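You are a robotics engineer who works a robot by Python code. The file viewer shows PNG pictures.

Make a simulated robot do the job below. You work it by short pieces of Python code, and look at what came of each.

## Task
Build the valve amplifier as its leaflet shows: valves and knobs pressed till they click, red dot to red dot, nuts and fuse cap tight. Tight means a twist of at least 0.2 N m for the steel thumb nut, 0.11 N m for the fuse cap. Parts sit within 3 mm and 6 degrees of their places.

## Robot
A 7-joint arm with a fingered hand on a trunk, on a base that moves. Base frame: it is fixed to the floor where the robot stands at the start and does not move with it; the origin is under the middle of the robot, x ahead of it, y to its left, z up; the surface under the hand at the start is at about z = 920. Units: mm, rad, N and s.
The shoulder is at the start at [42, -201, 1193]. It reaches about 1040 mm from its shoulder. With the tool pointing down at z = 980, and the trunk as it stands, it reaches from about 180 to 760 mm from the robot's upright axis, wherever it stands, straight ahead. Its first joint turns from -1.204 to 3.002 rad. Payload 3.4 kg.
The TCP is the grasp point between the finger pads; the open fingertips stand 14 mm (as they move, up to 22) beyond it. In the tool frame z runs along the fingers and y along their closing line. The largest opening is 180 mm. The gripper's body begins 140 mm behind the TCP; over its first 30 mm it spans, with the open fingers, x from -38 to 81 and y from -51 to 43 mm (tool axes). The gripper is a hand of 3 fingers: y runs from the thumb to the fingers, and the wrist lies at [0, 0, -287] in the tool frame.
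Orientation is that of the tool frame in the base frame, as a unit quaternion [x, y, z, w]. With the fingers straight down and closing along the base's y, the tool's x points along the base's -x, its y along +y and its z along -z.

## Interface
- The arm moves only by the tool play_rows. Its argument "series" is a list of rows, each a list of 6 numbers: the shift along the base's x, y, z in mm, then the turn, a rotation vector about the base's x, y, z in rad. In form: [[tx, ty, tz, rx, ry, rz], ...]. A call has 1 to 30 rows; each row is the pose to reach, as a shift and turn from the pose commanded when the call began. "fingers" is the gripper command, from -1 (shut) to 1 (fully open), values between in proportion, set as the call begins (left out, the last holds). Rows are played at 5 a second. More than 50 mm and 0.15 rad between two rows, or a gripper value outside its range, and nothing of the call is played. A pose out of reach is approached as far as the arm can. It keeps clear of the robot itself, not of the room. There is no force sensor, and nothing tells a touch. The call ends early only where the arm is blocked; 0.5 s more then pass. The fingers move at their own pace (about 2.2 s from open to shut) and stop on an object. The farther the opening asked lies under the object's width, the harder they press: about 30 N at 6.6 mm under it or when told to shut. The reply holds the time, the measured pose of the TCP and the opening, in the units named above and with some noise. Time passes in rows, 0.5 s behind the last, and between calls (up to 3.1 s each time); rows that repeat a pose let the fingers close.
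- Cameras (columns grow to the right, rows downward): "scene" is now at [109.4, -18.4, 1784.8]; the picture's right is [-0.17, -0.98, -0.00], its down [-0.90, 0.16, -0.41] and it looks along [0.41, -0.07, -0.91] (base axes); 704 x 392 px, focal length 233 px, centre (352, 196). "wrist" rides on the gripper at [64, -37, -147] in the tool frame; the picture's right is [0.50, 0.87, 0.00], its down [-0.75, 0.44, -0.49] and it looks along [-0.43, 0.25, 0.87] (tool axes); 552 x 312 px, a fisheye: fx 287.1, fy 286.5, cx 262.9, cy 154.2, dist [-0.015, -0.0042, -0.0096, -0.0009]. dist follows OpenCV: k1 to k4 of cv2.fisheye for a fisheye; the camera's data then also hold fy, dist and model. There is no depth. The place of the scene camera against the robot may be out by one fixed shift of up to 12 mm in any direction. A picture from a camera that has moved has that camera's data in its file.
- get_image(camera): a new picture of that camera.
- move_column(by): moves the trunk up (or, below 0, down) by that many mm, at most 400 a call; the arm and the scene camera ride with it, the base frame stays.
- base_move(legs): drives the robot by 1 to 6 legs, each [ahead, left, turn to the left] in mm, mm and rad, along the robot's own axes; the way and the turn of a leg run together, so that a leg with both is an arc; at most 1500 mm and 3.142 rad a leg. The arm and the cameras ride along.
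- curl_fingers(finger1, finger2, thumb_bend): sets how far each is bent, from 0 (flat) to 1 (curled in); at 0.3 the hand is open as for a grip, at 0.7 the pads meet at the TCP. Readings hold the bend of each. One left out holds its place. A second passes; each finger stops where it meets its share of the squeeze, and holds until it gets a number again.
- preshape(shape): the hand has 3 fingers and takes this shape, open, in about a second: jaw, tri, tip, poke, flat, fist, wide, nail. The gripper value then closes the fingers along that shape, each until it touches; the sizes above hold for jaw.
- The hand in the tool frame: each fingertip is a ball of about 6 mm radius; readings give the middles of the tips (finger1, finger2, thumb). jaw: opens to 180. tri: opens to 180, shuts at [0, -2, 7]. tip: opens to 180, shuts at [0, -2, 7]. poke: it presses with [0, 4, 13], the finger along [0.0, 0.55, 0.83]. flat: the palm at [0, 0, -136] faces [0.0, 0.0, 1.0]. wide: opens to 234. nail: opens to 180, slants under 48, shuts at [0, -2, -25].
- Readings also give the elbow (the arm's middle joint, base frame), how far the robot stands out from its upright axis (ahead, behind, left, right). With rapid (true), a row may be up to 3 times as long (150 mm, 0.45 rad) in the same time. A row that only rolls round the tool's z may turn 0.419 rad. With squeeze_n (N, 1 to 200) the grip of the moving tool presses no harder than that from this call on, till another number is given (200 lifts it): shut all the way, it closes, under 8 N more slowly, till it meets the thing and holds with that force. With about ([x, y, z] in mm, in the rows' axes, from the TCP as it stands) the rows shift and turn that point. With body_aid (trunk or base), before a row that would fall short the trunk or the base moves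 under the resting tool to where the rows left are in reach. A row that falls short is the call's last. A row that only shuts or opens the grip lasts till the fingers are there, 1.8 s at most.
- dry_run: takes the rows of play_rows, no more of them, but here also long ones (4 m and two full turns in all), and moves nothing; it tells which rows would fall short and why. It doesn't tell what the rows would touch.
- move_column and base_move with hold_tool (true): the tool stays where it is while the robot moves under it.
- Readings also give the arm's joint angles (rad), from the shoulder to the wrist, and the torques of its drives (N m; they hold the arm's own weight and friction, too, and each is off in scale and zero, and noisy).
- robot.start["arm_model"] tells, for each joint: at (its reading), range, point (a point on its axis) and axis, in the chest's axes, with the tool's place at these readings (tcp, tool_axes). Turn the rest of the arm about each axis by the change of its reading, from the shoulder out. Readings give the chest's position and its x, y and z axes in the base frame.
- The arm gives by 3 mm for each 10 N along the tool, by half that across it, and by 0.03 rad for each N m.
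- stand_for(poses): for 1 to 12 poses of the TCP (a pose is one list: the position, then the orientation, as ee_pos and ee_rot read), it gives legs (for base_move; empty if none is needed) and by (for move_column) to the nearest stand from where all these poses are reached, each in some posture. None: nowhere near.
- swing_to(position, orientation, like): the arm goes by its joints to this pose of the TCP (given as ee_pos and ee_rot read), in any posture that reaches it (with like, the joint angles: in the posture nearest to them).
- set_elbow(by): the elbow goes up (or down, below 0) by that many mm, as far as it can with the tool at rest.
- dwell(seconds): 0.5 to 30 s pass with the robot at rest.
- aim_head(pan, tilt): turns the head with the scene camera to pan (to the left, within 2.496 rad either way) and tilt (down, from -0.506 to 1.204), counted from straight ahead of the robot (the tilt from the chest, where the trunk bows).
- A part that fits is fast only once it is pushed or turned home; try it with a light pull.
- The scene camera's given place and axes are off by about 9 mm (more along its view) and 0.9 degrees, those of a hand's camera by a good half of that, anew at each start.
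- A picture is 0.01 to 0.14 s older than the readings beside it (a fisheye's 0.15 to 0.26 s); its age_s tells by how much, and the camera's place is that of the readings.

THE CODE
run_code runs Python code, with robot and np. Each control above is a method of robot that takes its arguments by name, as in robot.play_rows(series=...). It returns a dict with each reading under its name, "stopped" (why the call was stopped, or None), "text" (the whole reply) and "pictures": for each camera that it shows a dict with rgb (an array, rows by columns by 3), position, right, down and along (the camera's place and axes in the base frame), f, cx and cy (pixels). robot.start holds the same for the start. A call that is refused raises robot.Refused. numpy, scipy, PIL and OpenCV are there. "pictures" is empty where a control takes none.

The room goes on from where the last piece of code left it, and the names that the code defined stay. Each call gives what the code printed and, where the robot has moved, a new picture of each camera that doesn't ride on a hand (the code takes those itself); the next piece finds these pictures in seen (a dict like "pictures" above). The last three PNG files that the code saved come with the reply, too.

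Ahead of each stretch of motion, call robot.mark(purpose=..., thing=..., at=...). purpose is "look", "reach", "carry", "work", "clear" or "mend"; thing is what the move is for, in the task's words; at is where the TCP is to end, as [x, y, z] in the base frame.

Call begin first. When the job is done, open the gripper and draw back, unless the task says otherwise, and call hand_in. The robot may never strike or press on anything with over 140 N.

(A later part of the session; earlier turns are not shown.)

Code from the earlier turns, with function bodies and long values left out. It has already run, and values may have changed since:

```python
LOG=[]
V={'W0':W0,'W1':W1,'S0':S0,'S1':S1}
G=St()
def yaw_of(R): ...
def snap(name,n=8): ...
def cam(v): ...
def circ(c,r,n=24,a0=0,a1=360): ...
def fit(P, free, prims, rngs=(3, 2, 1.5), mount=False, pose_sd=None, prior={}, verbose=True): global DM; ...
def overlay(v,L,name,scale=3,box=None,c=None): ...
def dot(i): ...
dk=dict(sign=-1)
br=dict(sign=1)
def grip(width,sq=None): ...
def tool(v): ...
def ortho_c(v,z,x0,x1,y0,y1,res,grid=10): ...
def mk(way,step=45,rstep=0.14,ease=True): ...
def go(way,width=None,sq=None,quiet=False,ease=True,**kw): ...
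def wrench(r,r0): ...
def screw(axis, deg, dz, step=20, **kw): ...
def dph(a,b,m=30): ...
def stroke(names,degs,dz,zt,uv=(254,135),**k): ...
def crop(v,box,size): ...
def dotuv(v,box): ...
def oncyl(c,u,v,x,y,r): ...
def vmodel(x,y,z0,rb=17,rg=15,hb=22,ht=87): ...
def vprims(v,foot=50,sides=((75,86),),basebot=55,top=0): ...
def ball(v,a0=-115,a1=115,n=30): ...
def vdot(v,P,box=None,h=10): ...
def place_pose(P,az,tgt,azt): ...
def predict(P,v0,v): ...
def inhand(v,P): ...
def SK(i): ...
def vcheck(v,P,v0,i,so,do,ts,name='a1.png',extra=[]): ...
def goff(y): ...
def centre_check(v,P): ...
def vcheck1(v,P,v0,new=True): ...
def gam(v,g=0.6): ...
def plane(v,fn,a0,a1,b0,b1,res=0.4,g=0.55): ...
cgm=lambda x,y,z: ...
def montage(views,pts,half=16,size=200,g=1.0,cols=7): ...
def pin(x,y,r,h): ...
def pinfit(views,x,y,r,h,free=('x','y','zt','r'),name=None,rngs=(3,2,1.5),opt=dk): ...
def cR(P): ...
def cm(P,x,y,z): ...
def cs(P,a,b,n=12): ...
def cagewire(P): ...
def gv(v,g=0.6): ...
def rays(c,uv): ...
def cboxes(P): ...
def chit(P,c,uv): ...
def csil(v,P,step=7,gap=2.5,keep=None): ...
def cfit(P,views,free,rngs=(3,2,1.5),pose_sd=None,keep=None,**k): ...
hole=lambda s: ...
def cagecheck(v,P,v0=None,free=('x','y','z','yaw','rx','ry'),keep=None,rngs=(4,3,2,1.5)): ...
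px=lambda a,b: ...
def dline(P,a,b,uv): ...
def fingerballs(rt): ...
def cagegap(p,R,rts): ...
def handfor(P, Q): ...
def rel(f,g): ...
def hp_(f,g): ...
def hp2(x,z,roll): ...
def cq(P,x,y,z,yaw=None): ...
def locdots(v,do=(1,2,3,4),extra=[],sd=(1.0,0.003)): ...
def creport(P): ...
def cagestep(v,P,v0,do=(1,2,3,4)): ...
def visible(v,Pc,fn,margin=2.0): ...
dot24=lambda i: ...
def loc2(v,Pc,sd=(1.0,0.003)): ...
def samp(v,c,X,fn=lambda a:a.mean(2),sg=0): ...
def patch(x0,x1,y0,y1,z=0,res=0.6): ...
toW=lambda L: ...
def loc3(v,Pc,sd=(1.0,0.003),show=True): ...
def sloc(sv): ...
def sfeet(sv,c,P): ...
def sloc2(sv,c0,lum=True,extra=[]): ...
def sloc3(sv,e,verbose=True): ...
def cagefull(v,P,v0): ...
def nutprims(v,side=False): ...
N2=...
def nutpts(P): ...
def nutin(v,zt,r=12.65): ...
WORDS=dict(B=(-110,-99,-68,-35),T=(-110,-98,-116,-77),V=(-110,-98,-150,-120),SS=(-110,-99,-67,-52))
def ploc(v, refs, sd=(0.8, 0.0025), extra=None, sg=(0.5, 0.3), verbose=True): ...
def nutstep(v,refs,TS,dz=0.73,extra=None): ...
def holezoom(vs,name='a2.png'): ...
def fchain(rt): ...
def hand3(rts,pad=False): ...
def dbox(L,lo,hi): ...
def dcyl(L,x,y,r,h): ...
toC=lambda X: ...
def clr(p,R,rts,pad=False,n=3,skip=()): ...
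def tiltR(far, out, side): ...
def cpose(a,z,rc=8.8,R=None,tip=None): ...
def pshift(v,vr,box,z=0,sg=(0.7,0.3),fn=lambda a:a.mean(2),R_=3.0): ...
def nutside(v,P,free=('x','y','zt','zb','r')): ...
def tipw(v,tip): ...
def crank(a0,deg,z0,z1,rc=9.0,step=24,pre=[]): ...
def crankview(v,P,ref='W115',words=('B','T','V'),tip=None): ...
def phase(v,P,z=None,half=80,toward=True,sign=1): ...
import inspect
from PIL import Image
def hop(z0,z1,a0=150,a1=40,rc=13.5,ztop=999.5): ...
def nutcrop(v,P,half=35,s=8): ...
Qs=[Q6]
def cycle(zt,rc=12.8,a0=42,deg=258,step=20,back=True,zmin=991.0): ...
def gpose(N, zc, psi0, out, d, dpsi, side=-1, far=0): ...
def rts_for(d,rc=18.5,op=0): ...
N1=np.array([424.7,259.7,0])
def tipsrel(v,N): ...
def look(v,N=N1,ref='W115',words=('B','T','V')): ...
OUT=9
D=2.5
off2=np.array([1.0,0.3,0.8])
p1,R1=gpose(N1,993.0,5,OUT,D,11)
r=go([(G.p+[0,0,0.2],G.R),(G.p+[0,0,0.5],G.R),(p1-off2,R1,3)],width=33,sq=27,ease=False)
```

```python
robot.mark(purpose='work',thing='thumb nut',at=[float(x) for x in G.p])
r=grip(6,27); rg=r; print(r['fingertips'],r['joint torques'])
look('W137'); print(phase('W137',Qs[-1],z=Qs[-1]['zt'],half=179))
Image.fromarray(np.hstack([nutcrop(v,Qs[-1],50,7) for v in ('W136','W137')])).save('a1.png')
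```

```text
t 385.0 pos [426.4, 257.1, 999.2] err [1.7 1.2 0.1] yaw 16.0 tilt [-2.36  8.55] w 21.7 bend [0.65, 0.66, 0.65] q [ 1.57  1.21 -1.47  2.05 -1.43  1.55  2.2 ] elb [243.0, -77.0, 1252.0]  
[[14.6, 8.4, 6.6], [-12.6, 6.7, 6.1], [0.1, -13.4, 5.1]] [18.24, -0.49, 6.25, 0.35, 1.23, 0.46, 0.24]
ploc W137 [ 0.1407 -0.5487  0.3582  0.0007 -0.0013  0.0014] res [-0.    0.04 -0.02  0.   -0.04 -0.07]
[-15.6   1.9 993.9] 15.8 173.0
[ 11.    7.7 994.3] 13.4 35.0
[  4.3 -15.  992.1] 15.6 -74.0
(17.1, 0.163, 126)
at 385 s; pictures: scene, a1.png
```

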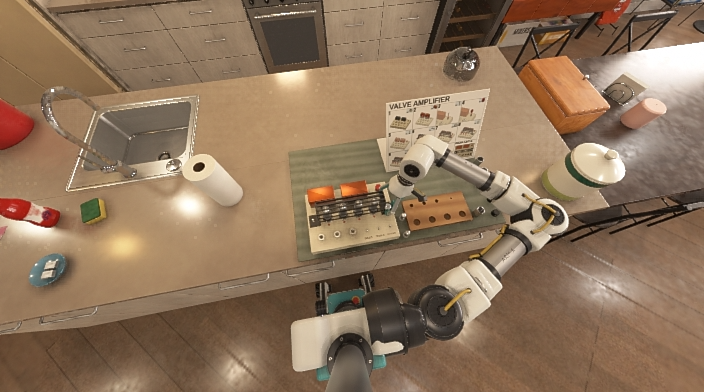

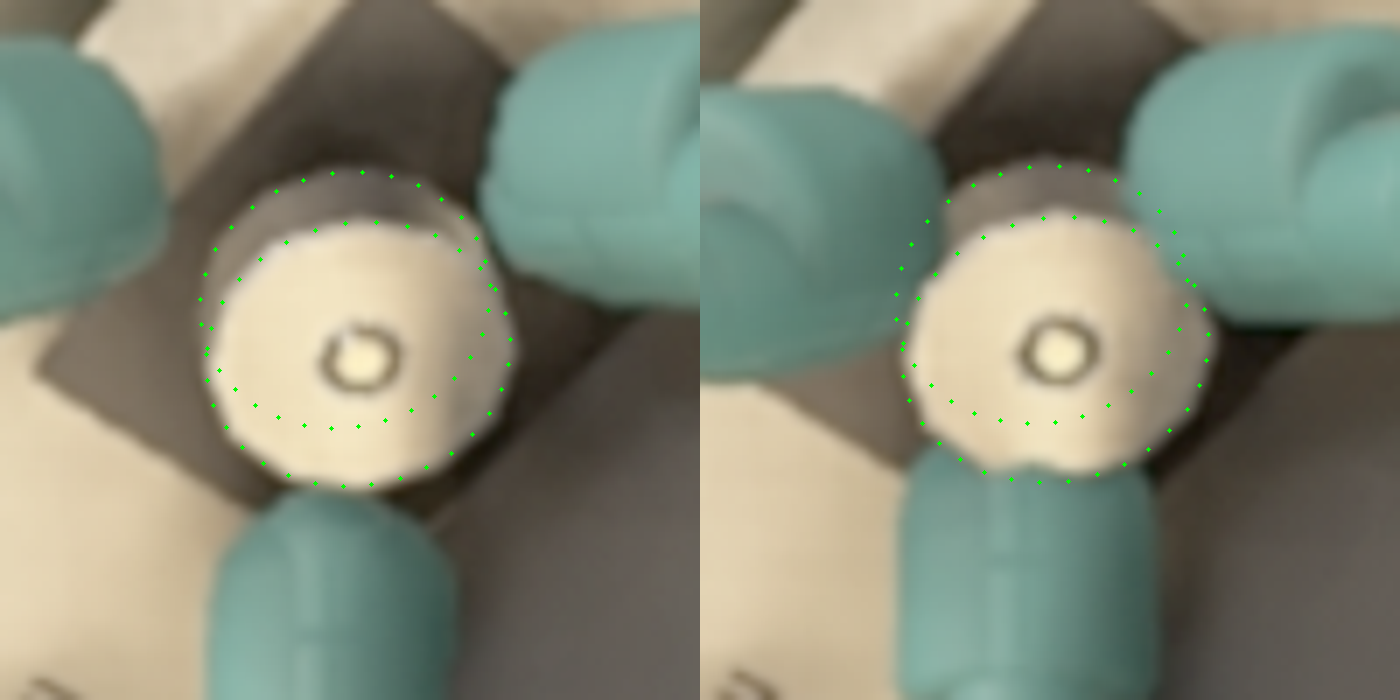

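```python
ax=N1[:2]-np.array([1.2,0.6])
r=screw(ax,11,0,step=4); ra=r; print(wrench(r,rg))
look('W138'); print(phase('W138',Qs[-1],z=Qs[-1]['zt'],half=179))
r=screw(ax,10,0,step=4); print(wrench(r,rg))
look('W139'); print(phase('W139',Qs[-1],z=Qs[-1]['zt'],half=179))
Image.fromarray(np.hstack([nutcrop(v,Qs[-1],40,6) for v in ('W137','W138','W139')])).save('a1.png')
```

```text
t 386.6 pos [423.5, 256.8, 998.1] err [-0.6  1.  -1. ] yaw 5.4 tilt [-0.87  8.77] w 22.0 bend [0.66, 0.66, 0.65] q [ 1.56  1.23 -1.46  2.07 -1.44  1.53  2.4 ] elb [238.5, -82.6, 1253.8]  
[20.44, -0.43, 7.29, -1.04, 0.57, -0.23, 0.23] [[14.7, 6.5, 6.5], [-12.8, 10.5, 7.8], [0.2, -12.5, 5.0]]
(array([-2.2,  0.5, -1.7]), array([0.15, 2.48, 0.35]))
ploc W138 [ 0.8248 -0.2687  0.4496  0.0011 -0.0006  0.0003] res [ 0.06  0.02  0.   -0.01 -0.05  0.01]
[-16.1   2.3 993.7] 16.2 172.0
[ 10.9   9.  993. ] 14.2 39.0
[  0.1 -15.3 992.2] 15.3 -90.0
(17.3, 0.119, 112)
t 388.1 pos [424.0, 256.5, 999.3] err [0.5 0.8 0.2] yaw -4.5 tilt [0.34 8.57] w 22.0 bend [0.66, 0.66, 0.65] q [ 1.56  1.24 -1.45  2.1  -1.46  1.52  2.58] elb [234.4, -85.1, 1253.9]  
[21.09, -0.02, 8.51, -2.14, 0.43, -0.81, 0.45] [[13.8, 5.7, 5.9], [-12.8, 10.5, 7.8], [0.2, -12.5, 5.0]]
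(array([-3.3,  1.3, -3. ]), array([0.24, 3.82, 0.75]))
ploc W139 [ 0.2017 -0.6453  0.0118 -0.0006 -0.0017 -0.0048] res [-0.03  0.03 -0.25  0.18  0.09 -2.34]
[-15.6   4.3 994.2] 16.2 165.0
[ 11.3   7.1 992.9] 13.3 32.0
[ -3.6 -14.9 992.3] 15.3 -104.0
(12.3, 0.076, 116)
at 388 s; pictures: scene, a1.png
```

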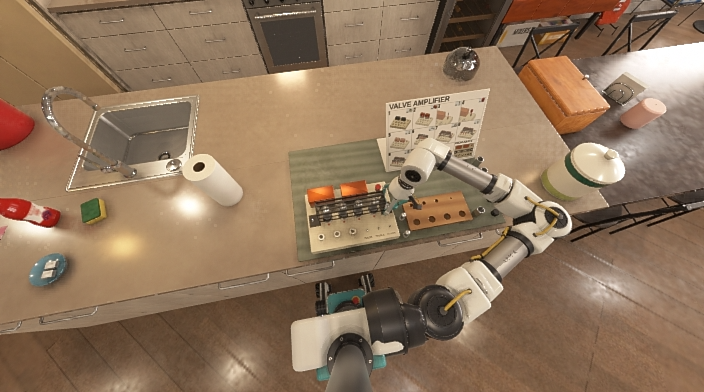

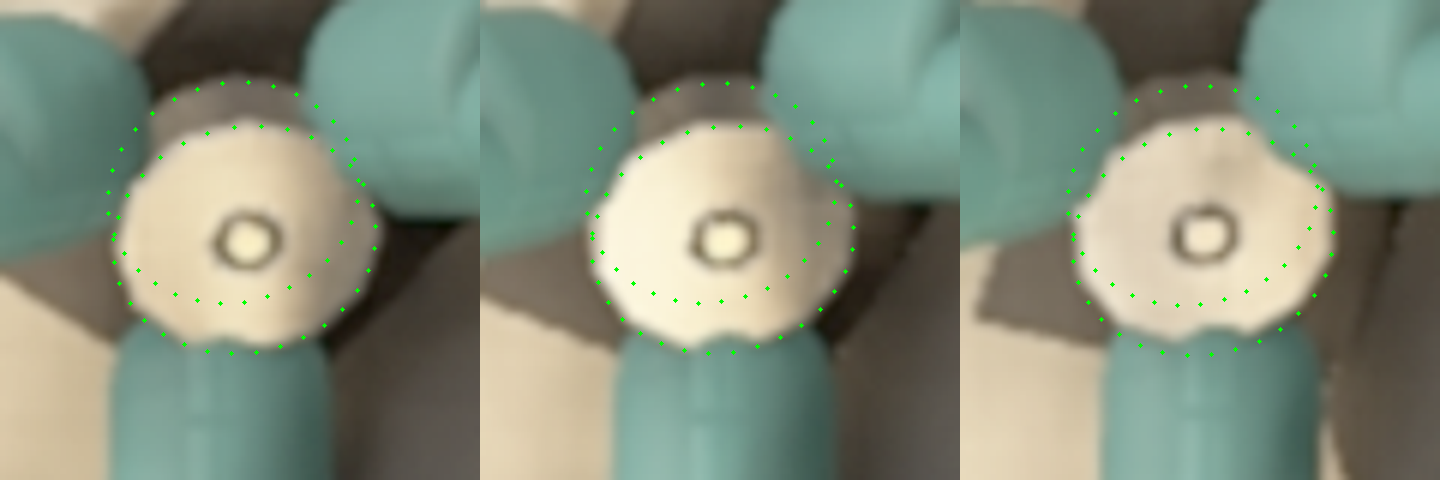

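```python
g=robot.get_image(camera='wrist'); print(g.keys()); print(g.get('text'))
V['W139'].pop('E',None); ploc('W139',[('W115',WORDS[k],0) for k in ('T','V')],extra=[(dot(1),dk),(dot(2),dk)])
for v in ('W132','W134','W135','W136','W137','W138','W139'):
    Q=fit(dict(Qs[-1]),['x','y'],[(v,lambda P:circ([P['x'],P['y'],P['zt']],3.3,16),br)],rngs=(2,1.5,1.2),verbose=False) if False else Qs[-1]
    print(v,phase(v,Q,z=Q['zt'],half=179),phase(v,Q))
t7=[(r['joint torques'][6],np.sign(r['joint angles'][6]-LOG[i-1][2]['joint angles'][6]) if abs(r['joint angles'][6]-LOG[i-1][2]['joint angles'][6])>0.05 else 0) for i,(p,R,r) in enumerate(LOG) if i>0]
t7=np.array(t7)
for s in (-1,0,1): x=t7[t7[:,1]==s,0]; print(s,len(x),np.median(x),np.percentile(x,[16,84]))
im=[ortho_c] 
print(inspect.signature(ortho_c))
```

```text
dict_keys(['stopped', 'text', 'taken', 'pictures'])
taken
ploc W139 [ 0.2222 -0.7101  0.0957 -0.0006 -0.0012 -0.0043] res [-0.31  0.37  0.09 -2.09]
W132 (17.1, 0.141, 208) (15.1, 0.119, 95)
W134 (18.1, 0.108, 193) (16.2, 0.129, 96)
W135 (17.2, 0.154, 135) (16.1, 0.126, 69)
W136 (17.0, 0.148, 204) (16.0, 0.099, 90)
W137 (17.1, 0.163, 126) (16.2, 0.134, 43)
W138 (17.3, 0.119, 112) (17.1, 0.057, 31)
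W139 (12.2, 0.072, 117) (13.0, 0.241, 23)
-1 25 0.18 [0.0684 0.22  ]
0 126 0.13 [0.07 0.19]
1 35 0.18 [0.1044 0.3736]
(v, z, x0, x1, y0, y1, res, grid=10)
at 388 s; pictures: none, as the robot has not moved
```

```python
r=screw(ax,7,0,step=2,fingers=6/90-1,squeeze_n=35); print(wrench(r,rg))
look('W140',words=('T','V')); print(phase('W140',Qs[-1],z=Qs[-1]['zt'],half=179))
Image.fromarray(np.hstack([nutcrop(v,Qs[-1],40,6) for v in ('W138','W139','W140')])).save('a1.png')
v=V['W140']; Image.fromarray(np.asarray(v['rgb']).astype(np.uint8)).resize((1104,624),Image.LANCZOS).save('a2.png')
```

```text
t 389.6 pos [422.2, 256.6, 999.5] err [-0.9  0.8  0.4] yaw -11.3 tilt [1.4  8.36] w 22.3 bend [0.67, 0.65, 0.65] q [ 1.56  1.24 -1.45  2.11 -1.48  1.52  2.71] elb [232.2, -86.4, 1251.1]  
[20.34, 0.25, 7.86, -3.85, -0.11, -0.9, 0.52] [[13.5, 6.0, 5.5], [-14.0, 9.2, 6.4], [0.2, -12.5, 5.0]]
(array([-6.4,  2.2, -0.4]), array([1.23, 6.32, 1.19]))
ploc W140 [-0.3706 -0.4117  0.2557 -0.0022 -0.     -0.0076] res [ -2.03   0.08   1.17 -21.1 ]
[-16.1   6.2 995.7] 17.3 159.0
[ 11.5   3.9 995.2] 12.1 19.0
[ -6.8 -14.5 993.4] 16.0 -115.0
(2.2, 0.091, 117)
at 390 s; pictures: scene, a1.png, a2.png
```

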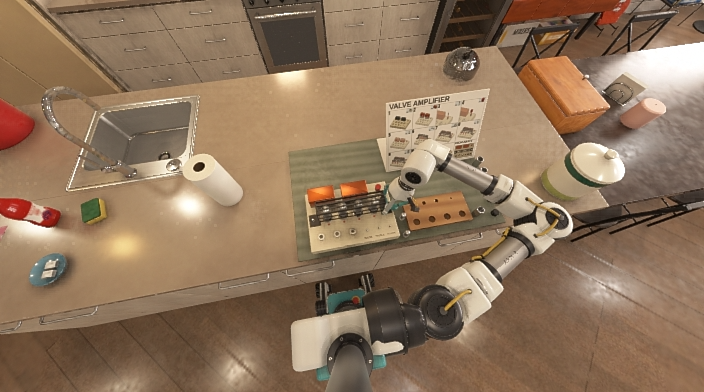

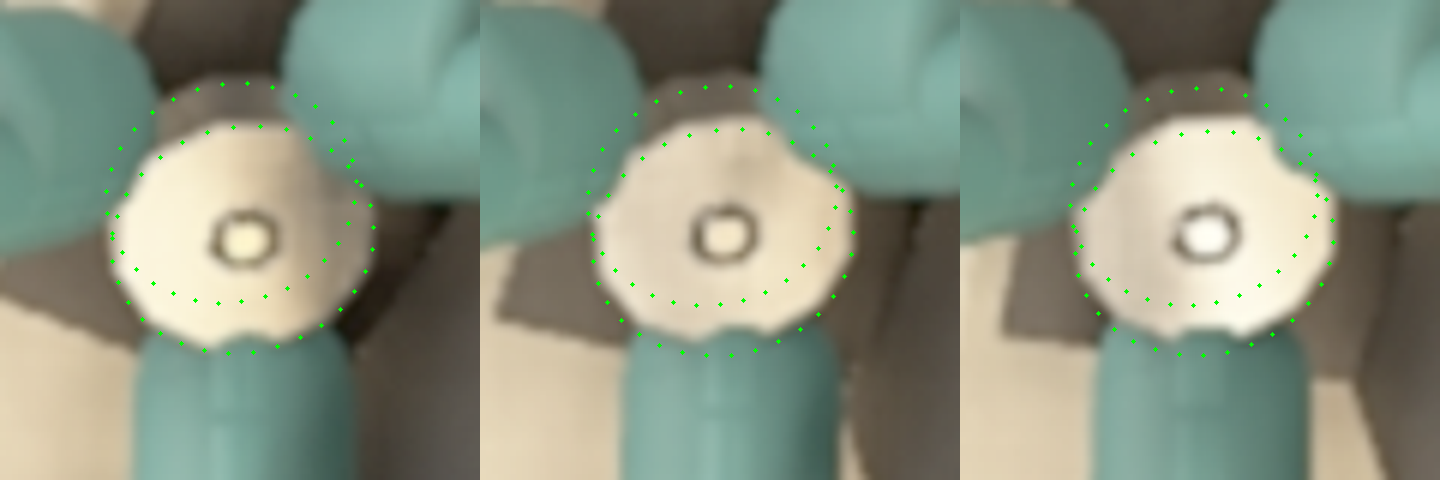

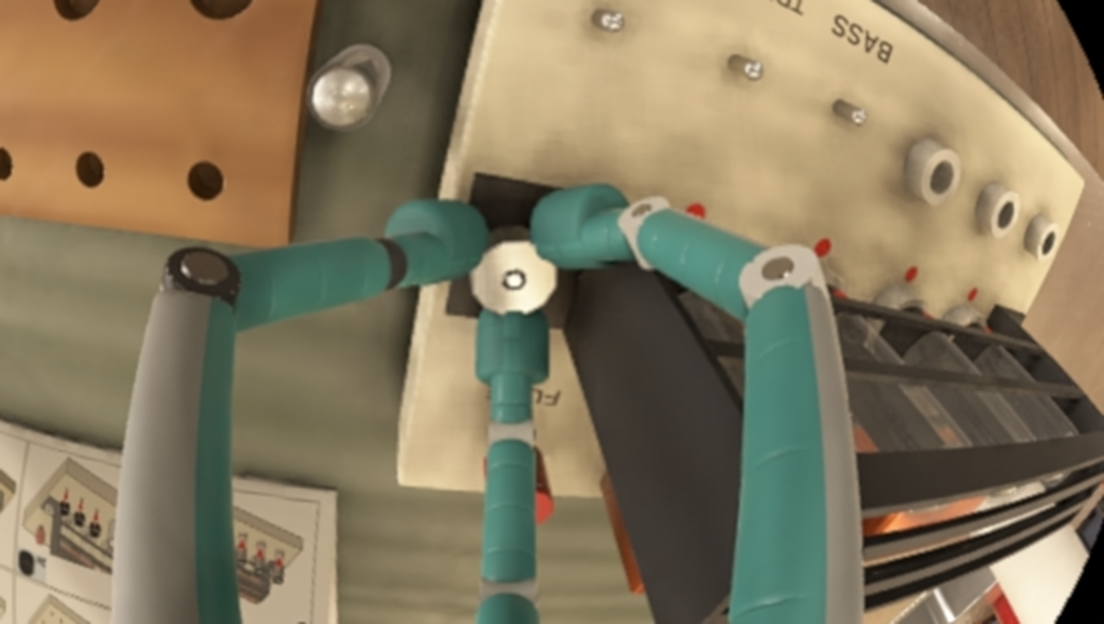

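```python
p1,R1=gpose(N1,992.6,5,OUT,D,11); pm,Rm=gpose(N1,992.8,5,OUT,D,-13); pm2,Rm2=gpose(N1,992.8,5,OUT,D,-9)
r=go([(pm-off2,Rm),(pm2-off2,Rm2),(p1-off2,R1,5,0.1)],width=32,sq=36); print(r['joint torques'])
look('W141'); print(phase('W141',Qs[-1],z=Qs[-1]['zt'],half=179),phase('W141',Qs[-1]))
Qs.append(crankview('W141',Qs[-1]))
```

```text
t 391.8 pos [426.2, 257.5, 1000.5] err [1.5 1.6 1.8] yaw 16.0 tilt [-2.36  8.55] w 29.7 bend [0.64, 0.63, 0.64] q [ 1.56  1.21 -1.47  2.05 -1.43  1.55  2.2 ] elb [241.7, -77.0, 1255.8]  
[18.71, 0.78, 5.95, -1.05, 0.31, 0.02, 0.08]
ploc W141 [ 0.9183 -1.0226  0.3589  0.0019 -0.0008  0.0007] res [ 0.03  0.13  0.    0.04 -0.12 -0.1 ]
[-19.    2.1 995.6] 19.1 174.0
[ 15.5  15.1 994.4] 21.7 44.0
[  6.3 -18.  993.6] 19.1 -71.0
(3.8, 0.125, 188) (4.1, 0.107, 62)
ploc W141 [ 0.8975 -1.0027  0.3363  0.0019 -0.0009  0.0008] res [ 0.03  0.14 -0.    0.04 -0.12 -0.11]
nut top 995.64 inl 20 tip rel [68.1 67.2  6.1]
at 392 s; pictures: scene, a1.png
```

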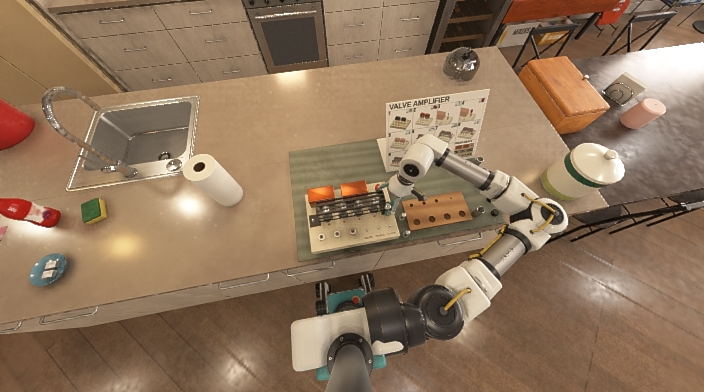

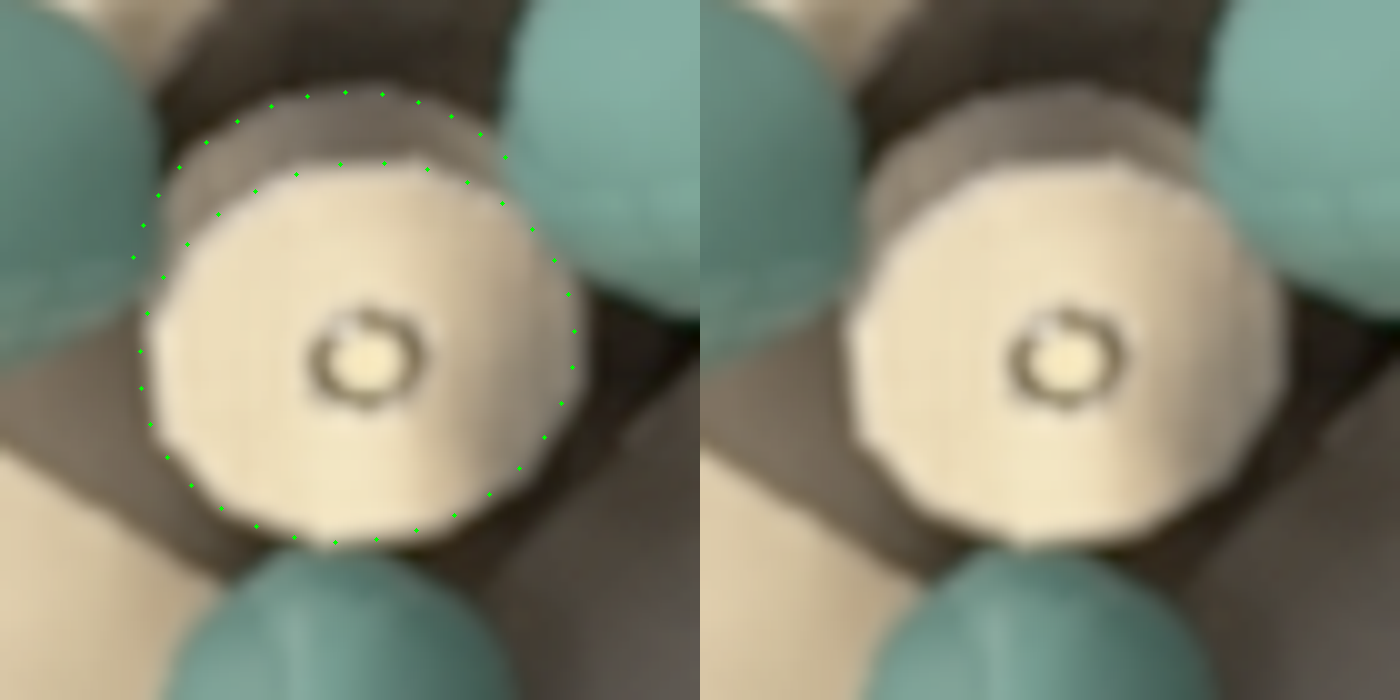

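```python
r=go([(G.p+[0,-0.5,-1.5],G.R),(G.p+[0,-0.5,-1.5],G.R),(G.p+[0,-0.5,-1.5],G.R)],width=6,sq=36,ease=False); rg=r; print(r['joint torques'],r['fingertips'])
r=screw(ax,17,0,step=4); print(wrench(r,rg))
look('W142'); print(phase('W142',Qs[-1],z=Qs[-1]['zt'],half=179))
r=screw(ax,5,0,step=3); print(wrench(r,rg))
snap('W143'); V['W143'].pop('E',None); ploc('W143',[('W115',WORDS[k],0) for k in ('B',)],extra=[(dot(1),dk),(dot(2),dk)]); tipsrel('W143',N1); print(phase('W143',Qs[-1],z=Qs[-1]['zt'],half=179))
Image.fromarray(np.hstack([nutcrop(v,Qs[-1],40,6) for v in ('W141','W142','W143')])).save('a1.png')
```

```text
t 393.0 pos [426.1, 255.4, 997.1] err [ 1.4 -0.  -0.1] yaw 16.0 tilt [-2.36  8.55] w 26.1 bend [0.65, 0.67, 0.65] q [ 1.56  1.21 -1.47  2.05 -1.44  1.54  2.2 ] elb [242.1, -78.6, 1253.3]  
[18.81, 0.38, 6.52, -0.17, 0.75, 0.46, 0.19] [[15.7, 10.4, 5.9], [-13.0, 5.6, 5.3], [-0.5, -11.5, 3.8]]
t 394.7 pos [427.9, 255.7, 997.8] err [4.3 0.4 0.6] yaw -0.8 tilt [0.18 9.02] w 26.1 bend [0.65, 0.67, 0.65] q [ 1.56  1.24 -1.46  2.08 -1.46  1.52  2.5 ] elb [233.6, -83.5, 1250.8]  
[15.04, -0.5, 5.05, 2.28, 1.7, 0.69, 0.35] [[19.2, 6.2, 5.6], [-9.9, 9.5, 5.0], [-0.2, -10.9, 2.5]]
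(array([ 3.8, -2.6,  4.6]), array([-1.97, -3.74, -0.41]))
ploc W142 [-1.4701  0.4651 -0.6063 -0.0015  0.0008 -0.0068] res [-0.02 -0.02 -0.82  0.29  1.42 -0.24]
[-17.5   2.3 992.9] 17.6 172.0
[ 11.7   4.8 994. ] 12.6 23.0
[  1.5 -15.5 993.3] 15.6 -84.0
(10.2, 0.046, 112)
t 396.1 pos [426.5, 256.3, 997.2] err [ 3.3  1.  -0. ] yaw -5.4 tilt [0.75 8.55] w 26.0 bend [0.65, 0.67, 0.65] q [ 1.56  1.24 -1.45  2.1  -1.47  1.52  2.59] elb [233.0, -83.7, 1256.0]  
[17.76, -0.21, 7.22, 1.81, 2.02, 0.2, 0.46] [[18.2, 7.0, 5.9], [-10.9, 7.9, 5.4], [-0.2, -10.7, 4.0]]
(array([ 3.7, -1.9, -1.3]), array([-2.37, -3.36, -0.25]))
ploc W143 [ 0.0597  0.9619 -1.6536 -0.001   0.0088 -0.0138] res [0.11 0.11]
[-16.8   5.2 991.1] 17.6 163.0
[ 12.3   2.9 991.4] 12.6 13.0
[ -0.4 -14.4 990.1] 14.4 -92.0
(0.1, 0.142, 65)
at 396 s; pictures: scene, a1.png
```

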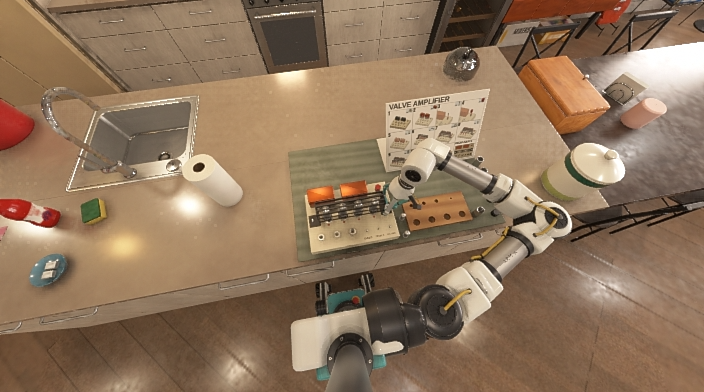

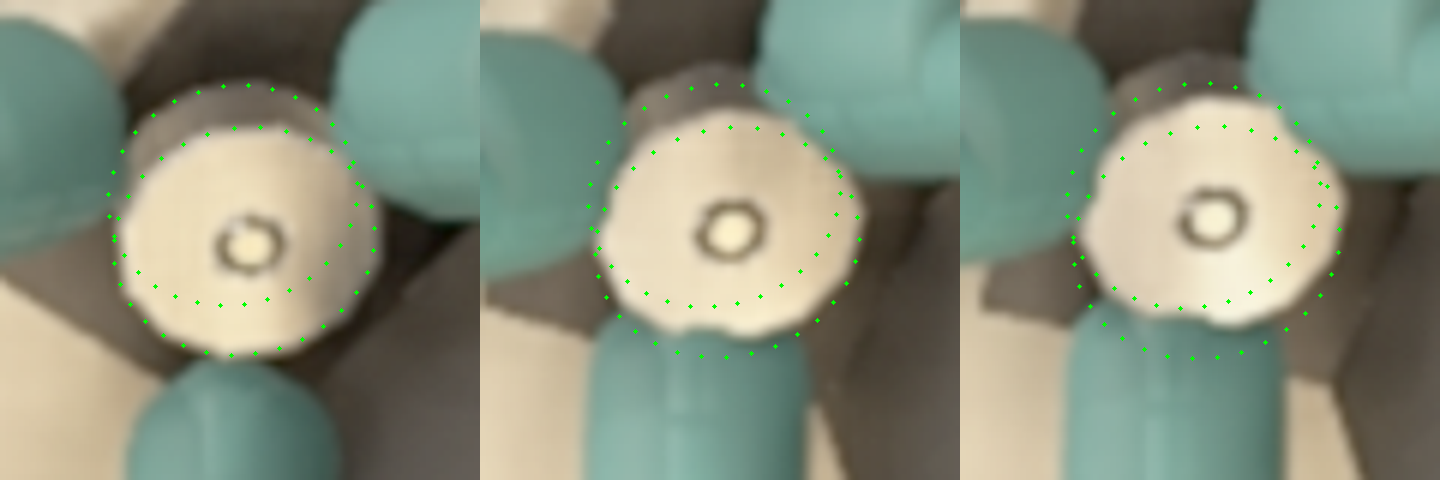

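```python
for k in V:
    if k.startswith('W'):
        p,R=tool(k)
        if p[1]<120 and int(k[1:].rstrip('abcdefgh'))>=55: print(k,p.round(0),round(yaw_of(R)),end=' | ')
print(); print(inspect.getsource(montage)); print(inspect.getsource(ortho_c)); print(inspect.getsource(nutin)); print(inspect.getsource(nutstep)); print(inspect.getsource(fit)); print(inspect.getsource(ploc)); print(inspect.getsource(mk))
print(N2 if 'N2' in globals() else None)
```

```text
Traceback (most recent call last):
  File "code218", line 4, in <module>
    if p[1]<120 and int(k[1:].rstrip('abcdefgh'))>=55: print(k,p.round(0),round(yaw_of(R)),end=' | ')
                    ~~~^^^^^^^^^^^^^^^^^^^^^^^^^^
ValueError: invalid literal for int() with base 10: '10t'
at 396 s; pictures: none, as the robot has not moved
```

```python
for k in V:
    if k.startswith('W') and k[1:].isdigit():
        p,R=tool(k)
        if p[1]<130: print(k,p.round(0),round(yaw_of(R)),end=' | ')
print(); 
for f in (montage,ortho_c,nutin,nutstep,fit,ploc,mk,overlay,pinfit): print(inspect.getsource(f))
print(N2 if 'N2' in globals() else None)
```

```text
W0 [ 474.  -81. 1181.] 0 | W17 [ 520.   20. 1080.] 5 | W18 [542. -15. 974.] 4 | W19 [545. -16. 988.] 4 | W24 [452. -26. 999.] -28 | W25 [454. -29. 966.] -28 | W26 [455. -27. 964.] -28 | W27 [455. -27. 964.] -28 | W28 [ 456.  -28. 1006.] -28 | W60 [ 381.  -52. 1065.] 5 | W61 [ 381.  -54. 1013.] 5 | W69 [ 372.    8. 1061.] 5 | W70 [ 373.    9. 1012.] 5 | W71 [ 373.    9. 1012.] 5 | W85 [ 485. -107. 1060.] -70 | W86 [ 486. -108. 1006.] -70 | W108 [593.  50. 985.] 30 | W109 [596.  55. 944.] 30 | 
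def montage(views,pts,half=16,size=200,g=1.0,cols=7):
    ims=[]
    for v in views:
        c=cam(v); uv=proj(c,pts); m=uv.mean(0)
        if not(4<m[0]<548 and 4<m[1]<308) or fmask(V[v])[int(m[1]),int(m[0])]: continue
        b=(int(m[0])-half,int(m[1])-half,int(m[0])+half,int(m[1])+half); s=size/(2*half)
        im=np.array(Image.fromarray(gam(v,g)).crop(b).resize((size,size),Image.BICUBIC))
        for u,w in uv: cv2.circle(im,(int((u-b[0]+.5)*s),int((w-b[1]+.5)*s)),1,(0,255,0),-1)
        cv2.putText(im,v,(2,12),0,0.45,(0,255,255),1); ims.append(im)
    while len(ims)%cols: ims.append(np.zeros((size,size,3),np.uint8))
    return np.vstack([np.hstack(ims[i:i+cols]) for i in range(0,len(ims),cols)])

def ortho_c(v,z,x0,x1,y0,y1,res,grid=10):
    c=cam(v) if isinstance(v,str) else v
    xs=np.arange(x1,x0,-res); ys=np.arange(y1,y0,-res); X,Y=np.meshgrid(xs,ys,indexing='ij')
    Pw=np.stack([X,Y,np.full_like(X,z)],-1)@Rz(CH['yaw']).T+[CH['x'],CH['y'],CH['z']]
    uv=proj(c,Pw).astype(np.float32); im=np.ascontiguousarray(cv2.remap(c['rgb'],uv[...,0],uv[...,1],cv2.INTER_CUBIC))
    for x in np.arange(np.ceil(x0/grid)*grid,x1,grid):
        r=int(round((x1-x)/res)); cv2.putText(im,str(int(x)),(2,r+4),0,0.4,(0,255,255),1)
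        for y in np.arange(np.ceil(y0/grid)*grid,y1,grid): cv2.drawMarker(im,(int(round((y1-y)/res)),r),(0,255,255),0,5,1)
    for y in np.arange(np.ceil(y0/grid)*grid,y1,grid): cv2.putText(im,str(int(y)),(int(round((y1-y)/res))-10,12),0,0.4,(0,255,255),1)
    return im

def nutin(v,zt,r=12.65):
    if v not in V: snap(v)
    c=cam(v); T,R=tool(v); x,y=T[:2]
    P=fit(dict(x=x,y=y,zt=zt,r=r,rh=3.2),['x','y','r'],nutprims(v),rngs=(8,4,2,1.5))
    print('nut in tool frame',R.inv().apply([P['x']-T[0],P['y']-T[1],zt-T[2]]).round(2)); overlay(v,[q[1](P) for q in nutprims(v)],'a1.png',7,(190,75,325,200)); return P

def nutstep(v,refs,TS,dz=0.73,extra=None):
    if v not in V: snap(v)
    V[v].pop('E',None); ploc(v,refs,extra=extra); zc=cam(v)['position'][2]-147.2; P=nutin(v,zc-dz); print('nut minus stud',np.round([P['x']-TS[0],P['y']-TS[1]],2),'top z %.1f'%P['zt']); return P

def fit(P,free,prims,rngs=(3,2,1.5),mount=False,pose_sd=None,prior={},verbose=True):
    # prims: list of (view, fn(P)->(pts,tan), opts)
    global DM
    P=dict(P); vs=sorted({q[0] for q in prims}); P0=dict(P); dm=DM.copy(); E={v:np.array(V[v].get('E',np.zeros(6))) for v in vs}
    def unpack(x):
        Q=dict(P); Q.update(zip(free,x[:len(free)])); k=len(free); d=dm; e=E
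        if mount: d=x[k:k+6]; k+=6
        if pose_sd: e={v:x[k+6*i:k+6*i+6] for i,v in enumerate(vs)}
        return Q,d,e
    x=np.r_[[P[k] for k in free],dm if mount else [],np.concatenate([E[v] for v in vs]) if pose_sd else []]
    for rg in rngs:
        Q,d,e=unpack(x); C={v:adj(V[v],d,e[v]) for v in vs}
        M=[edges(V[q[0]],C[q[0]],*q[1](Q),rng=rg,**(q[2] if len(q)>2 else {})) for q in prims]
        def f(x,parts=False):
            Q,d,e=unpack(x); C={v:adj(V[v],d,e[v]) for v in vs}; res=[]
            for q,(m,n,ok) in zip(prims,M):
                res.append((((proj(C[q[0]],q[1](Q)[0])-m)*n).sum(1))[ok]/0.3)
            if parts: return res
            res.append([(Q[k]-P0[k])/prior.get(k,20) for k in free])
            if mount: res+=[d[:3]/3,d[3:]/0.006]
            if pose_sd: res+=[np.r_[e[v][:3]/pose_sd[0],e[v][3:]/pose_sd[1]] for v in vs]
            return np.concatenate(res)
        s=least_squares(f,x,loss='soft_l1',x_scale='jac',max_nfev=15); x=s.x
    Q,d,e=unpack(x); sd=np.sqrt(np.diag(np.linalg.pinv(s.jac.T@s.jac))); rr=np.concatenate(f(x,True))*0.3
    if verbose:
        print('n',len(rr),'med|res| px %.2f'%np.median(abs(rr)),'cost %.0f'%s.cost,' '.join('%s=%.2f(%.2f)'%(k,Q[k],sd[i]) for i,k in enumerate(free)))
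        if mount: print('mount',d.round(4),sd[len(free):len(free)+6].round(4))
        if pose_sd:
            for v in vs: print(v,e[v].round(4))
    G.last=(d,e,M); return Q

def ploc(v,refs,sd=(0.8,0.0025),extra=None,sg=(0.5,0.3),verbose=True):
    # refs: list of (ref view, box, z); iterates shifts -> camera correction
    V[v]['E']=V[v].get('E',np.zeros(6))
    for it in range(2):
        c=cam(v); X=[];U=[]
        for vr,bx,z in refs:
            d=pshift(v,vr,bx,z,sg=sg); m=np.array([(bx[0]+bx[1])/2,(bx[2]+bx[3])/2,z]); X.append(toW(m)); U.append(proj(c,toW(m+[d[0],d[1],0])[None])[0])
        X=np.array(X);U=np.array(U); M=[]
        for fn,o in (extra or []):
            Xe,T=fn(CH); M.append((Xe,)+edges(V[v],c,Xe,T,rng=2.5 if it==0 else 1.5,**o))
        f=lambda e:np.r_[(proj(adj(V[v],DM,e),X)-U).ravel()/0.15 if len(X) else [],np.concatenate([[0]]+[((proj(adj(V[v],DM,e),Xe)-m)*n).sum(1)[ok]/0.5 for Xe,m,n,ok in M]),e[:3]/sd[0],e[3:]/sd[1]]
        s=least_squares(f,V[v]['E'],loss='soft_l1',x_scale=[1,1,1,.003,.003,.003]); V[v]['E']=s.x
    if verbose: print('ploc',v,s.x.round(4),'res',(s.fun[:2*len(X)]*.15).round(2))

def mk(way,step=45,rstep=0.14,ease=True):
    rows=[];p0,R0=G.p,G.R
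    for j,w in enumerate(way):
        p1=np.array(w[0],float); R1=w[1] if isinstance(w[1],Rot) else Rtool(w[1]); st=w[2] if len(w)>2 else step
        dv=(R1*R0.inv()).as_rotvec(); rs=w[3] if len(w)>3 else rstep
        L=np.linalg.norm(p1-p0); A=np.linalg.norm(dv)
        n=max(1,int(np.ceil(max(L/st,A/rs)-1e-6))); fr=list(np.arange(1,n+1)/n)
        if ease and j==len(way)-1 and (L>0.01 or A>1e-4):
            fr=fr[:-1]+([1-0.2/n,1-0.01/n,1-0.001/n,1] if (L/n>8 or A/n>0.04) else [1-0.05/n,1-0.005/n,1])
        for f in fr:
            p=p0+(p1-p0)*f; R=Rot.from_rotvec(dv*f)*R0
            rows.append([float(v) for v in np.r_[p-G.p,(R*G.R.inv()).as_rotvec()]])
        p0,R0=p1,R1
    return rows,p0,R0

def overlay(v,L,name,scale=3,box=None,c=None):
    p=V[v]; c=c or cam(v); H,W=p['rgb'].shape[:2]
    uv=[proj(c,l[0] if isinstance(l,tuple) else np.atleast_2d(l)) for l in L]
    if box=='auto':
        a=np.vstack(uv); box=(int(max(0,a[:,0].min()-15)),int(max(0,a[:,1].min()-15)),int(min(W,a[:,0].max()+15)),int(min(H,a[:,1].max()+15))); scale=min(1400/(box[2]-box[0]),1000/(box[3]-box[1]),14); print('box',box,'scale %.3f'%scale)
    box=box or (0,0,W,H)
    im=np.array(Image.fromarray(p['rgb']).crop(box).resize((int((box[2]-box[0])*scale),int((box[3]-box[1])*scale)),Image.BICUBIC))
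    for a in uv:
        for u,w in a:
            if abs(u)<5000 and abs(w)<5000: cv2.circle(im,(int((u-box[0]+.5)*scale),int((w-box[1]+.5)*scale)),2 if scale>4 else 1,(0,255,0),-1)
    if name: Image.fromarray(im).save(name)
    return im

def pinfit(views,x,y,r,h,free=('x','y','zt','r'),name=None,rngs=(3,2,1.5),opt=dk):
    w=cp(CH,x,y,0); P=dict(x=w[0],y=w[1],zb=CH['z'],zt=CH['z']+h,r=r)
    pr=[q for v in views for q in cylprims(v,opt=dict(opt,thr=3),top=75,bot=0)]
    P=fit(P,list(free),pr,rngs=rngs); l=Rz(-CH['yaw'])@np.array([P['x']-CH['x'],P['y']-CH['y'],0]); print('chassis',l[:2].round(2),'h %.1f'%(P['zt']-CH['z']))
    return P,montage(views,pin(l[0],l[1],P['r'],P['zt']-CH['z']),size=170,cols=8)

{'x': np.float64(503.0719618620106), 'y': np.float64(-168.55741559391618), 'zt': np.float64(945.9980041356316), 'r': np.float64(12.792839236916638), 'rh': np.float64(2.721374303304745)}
at 396 s; pictures: none, as the robot has not moved
```

```python
def raw(v,s=2,g=1.0): return np.array(Image.fromarray(gam(v,g)).resize((552*s,312*s),Image.LANCZOS))
Image.fromarray(np.vstack([raw('W85'),raw('W86')])).save('a1.png')
Image.fromarray(np.vstack([raw('W60'),raw('W108')])).save('a2.png')
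Image.fromarray(np.vstack([raw('W0'),raw('W25')])).save('a3.png')
```

```text
at 396 s; pictures: a1.png, a2.png, a3.png
```

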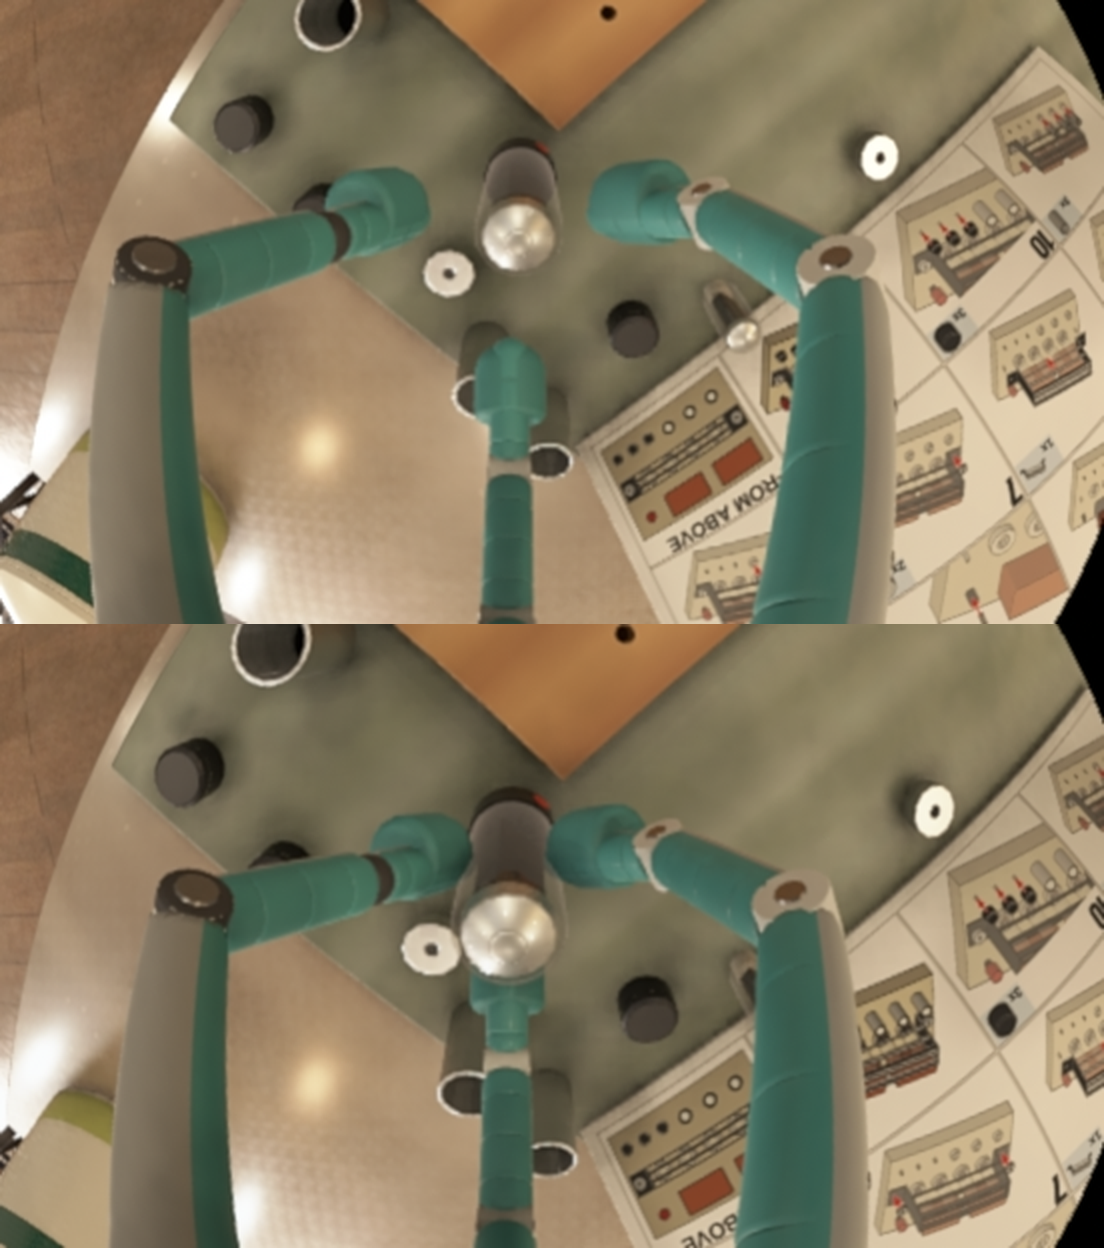

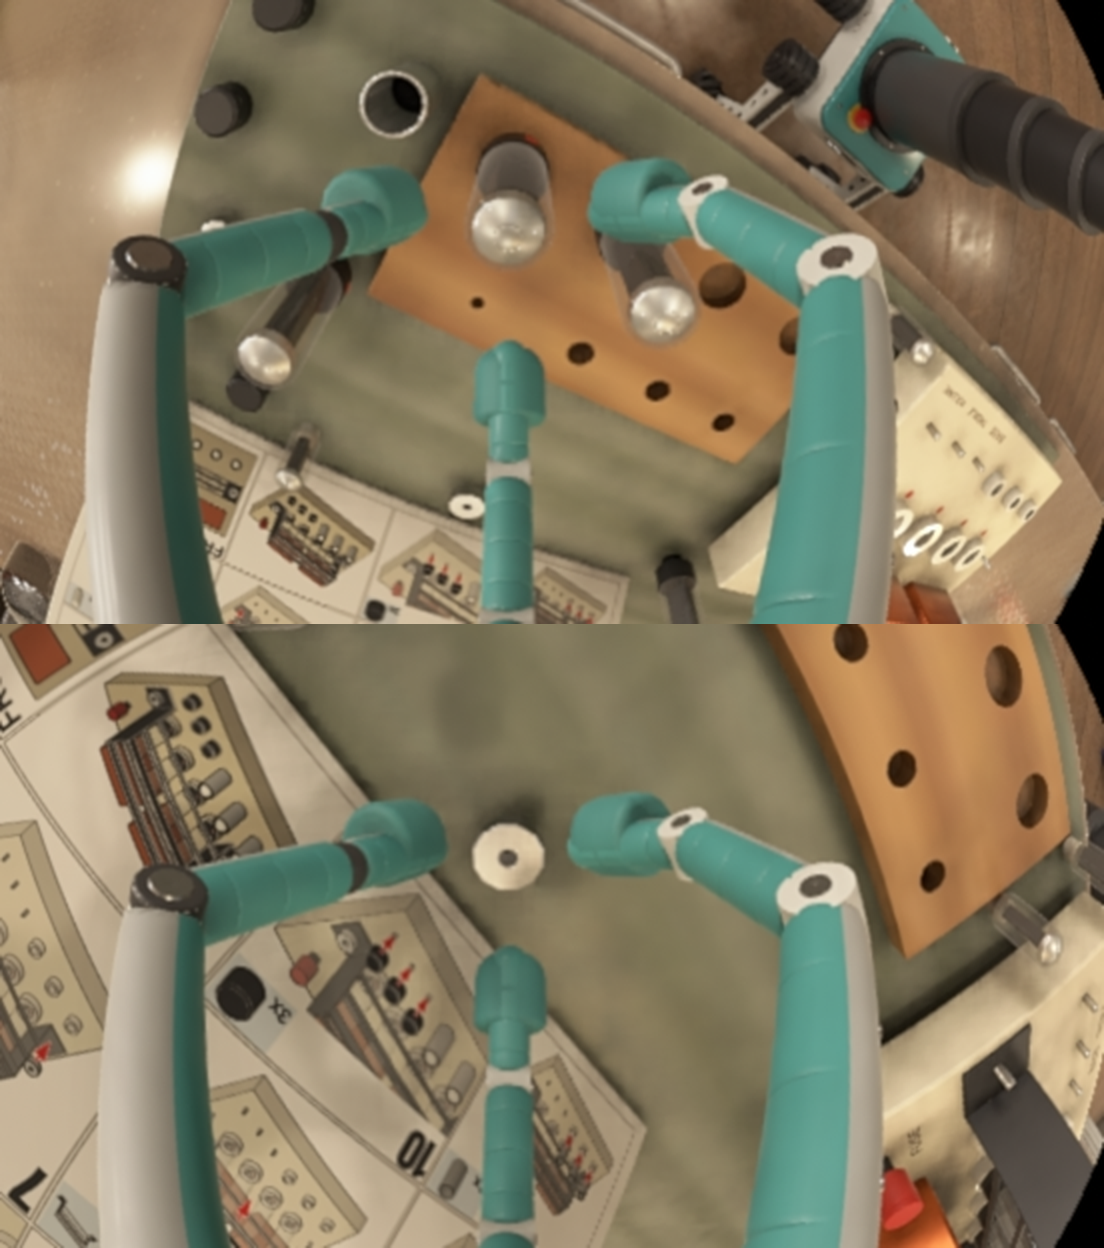

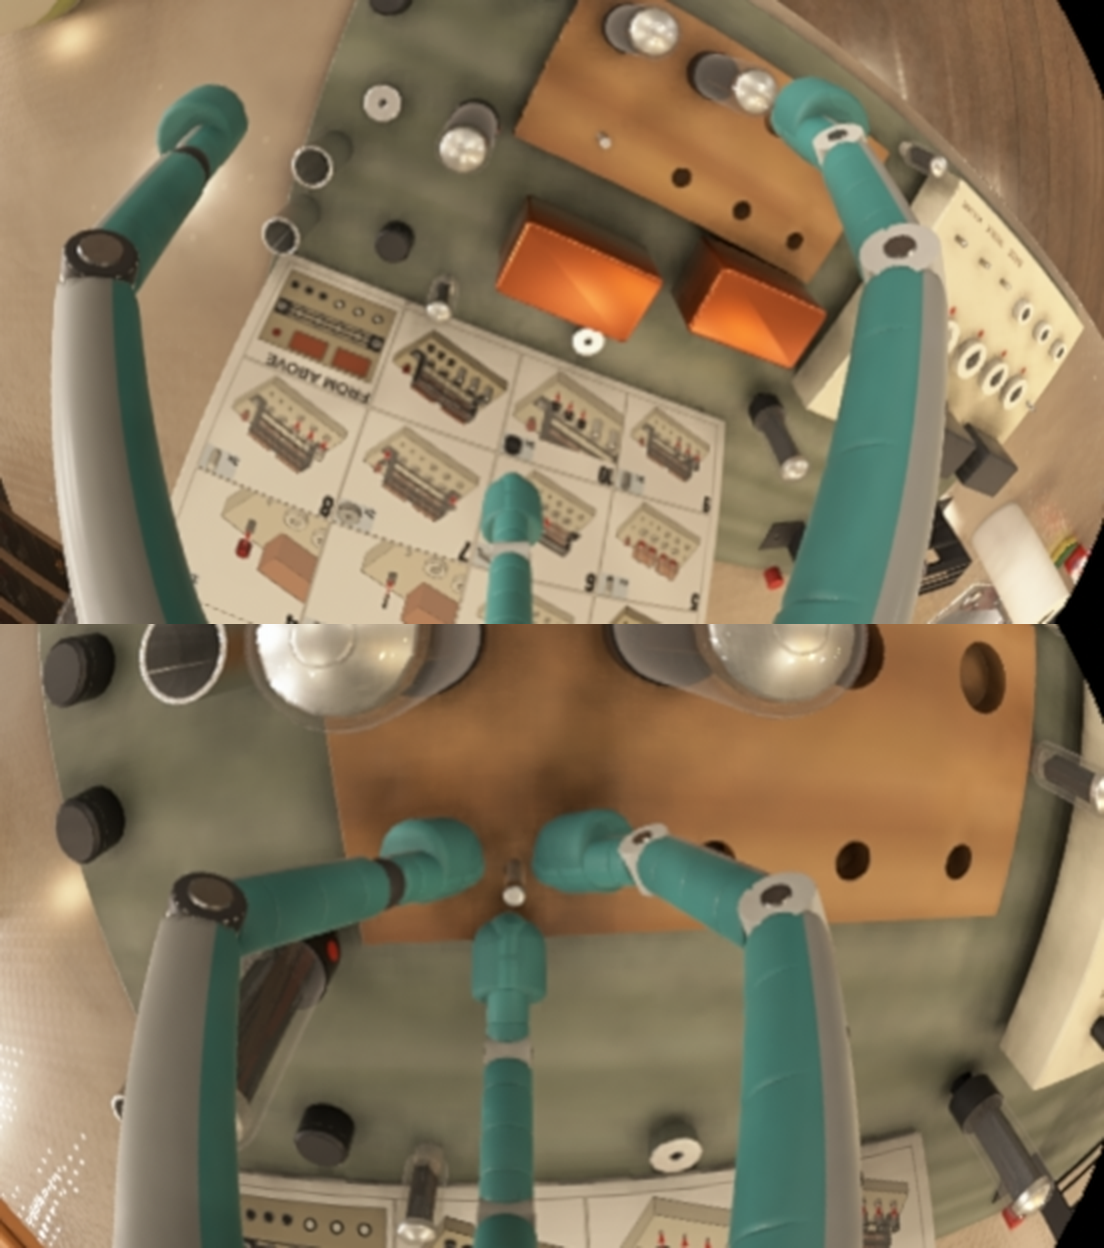

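```python
def tri2(obs):
    A=np.zeros((3,3)); b=np.zeros(3); L=[]
    for v,u,w in obs:
        c=cam(v); d=rays(c,np.array([[u/2-0.5,w/2-0.5]]))[0]; d/=np.linalg.norm(d); M=np.eye(3)-np.outer(d,d); A+=M; b+=M@c['position']; L.append((M,c['position']))
    X=np.linalg.solve(A,b); return X,[round(float(np.linalg.norm(M@(X-p))),1) for M,p in L]
IT={'SA':[('W60',393,103),('W85',327,17),('W86',271,24),('W25',182,32)],'SB':[('W0',311,167),('W86',467,468)],'SC':[('W0',281,235),('W85',549,461),('W86',551,535)],
'K1':[('W85',237,128),('W86',179,152),('W60',276,10),('W25',68,46)],'K2':[('W60',215,113),('W25',80,204)],'K3':[('W85',632,335),('W86',650,395),('W0',393,245),('W25',322,518)],
'V3':[('W85',742,333),('W60',289,476),('W0',438,307),('W25',416,602)],'N2':[('W85',448,273),('W86',431,325),('W0',382,103)]}
POS={}
for k,o in IT.items(): POS[k],e=tri2(o); print(k,POS[k].round(1),e)
for i,(p,R,r) in enumerate(LOG):
    if 280<r['t']<305: print(i,r['t'],p.round(1),r['ee_pos'],round(yaw_of(R),1),r['width'])
```

```text
SA [ 378.5 -115.1  979.9] [0.3, 1.2, 1.4, 0.7]
SB [ 556.3 -192.6  975.4] [2.4, 2.4]
SC [ 615.9 -194.6  974.3] [0.4, 0.5, 0.8]
K1 [ 373.5 -192.4  949.8] [0.7, 1.2, 1.8, 2.3]
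K2 [ 436.6 -199.7  945.7] [1.7, 1.7]
K3 [ 598.1 -118.9  941. ] [1.1, 1.0, 1.9, 0.3]
V3 [611.2 -68.2 976.4] [1.6, 0.9, 1.1, 0.6]
N2 [ 504.9 -170.9  940.9] [0.8, 1.4, 1.7]
146 282.8 [ 400.6  406.3 1184.8] [401.5, 406.6, 1184.5] 94.8 49.5
147 284.8 [ 397.7  405.7 1119.4] [398.6, 407.4, 1118.5] 94.5 49.5
148 285.4 [ 398.9  406.  1116.2] [400.5, 407.6, 1115.5] 95.0 49.5
149 286.7 [ 399.3  406.5 1109.7] [400.8, 406.9, 1110.0] 95.0 49.5
150 288.4 [ 399.3  406.5 1094.2] [399.9, 408.6, 1098.1] 95.0 49.6
151 289.4 [ 399.3  406.5 1097.2] [401.1, 407.7, 1096.6] 95.0 83.2
152 291.2 [ 470.  300. 1135.] [471.4, 301.4, 1136.7] 75.0 99.1
153 293.7 [595.  52. 985.] [595.1, 53.0, 984.7] 30.0 41.5
154 294.9 [597.8  54.3 945.5] [597.8, 55.4, 944.7] 30.0 37.2
155 295.7 [597.8  54.3 945.5] [598.0, 55.6, 944.8] 30.0 19.1
156 298.6 [ 425.5  235.5 1016. ] [426.6, 238.3, 1017.1] 5.0 20.8
157 299.9 [ 424.9  257.  1011.5] [426.0, 256.7, 1012.1] 5.0 20.5
158 301.7 [ 425.1  257.9 1004.5] [425.6, 259.0, 1004.5] 5.0 21.0
159 303.4 [425.1 257.9 999.5] [425.8, 258.4, 1000.5] 5.0 20.5
160 304.8 [425.1 257.9 996. ] [425.1, 258.2, 998.9] 5.0 21.0
at 396 s; pictures: none, as the robot has not moved
```

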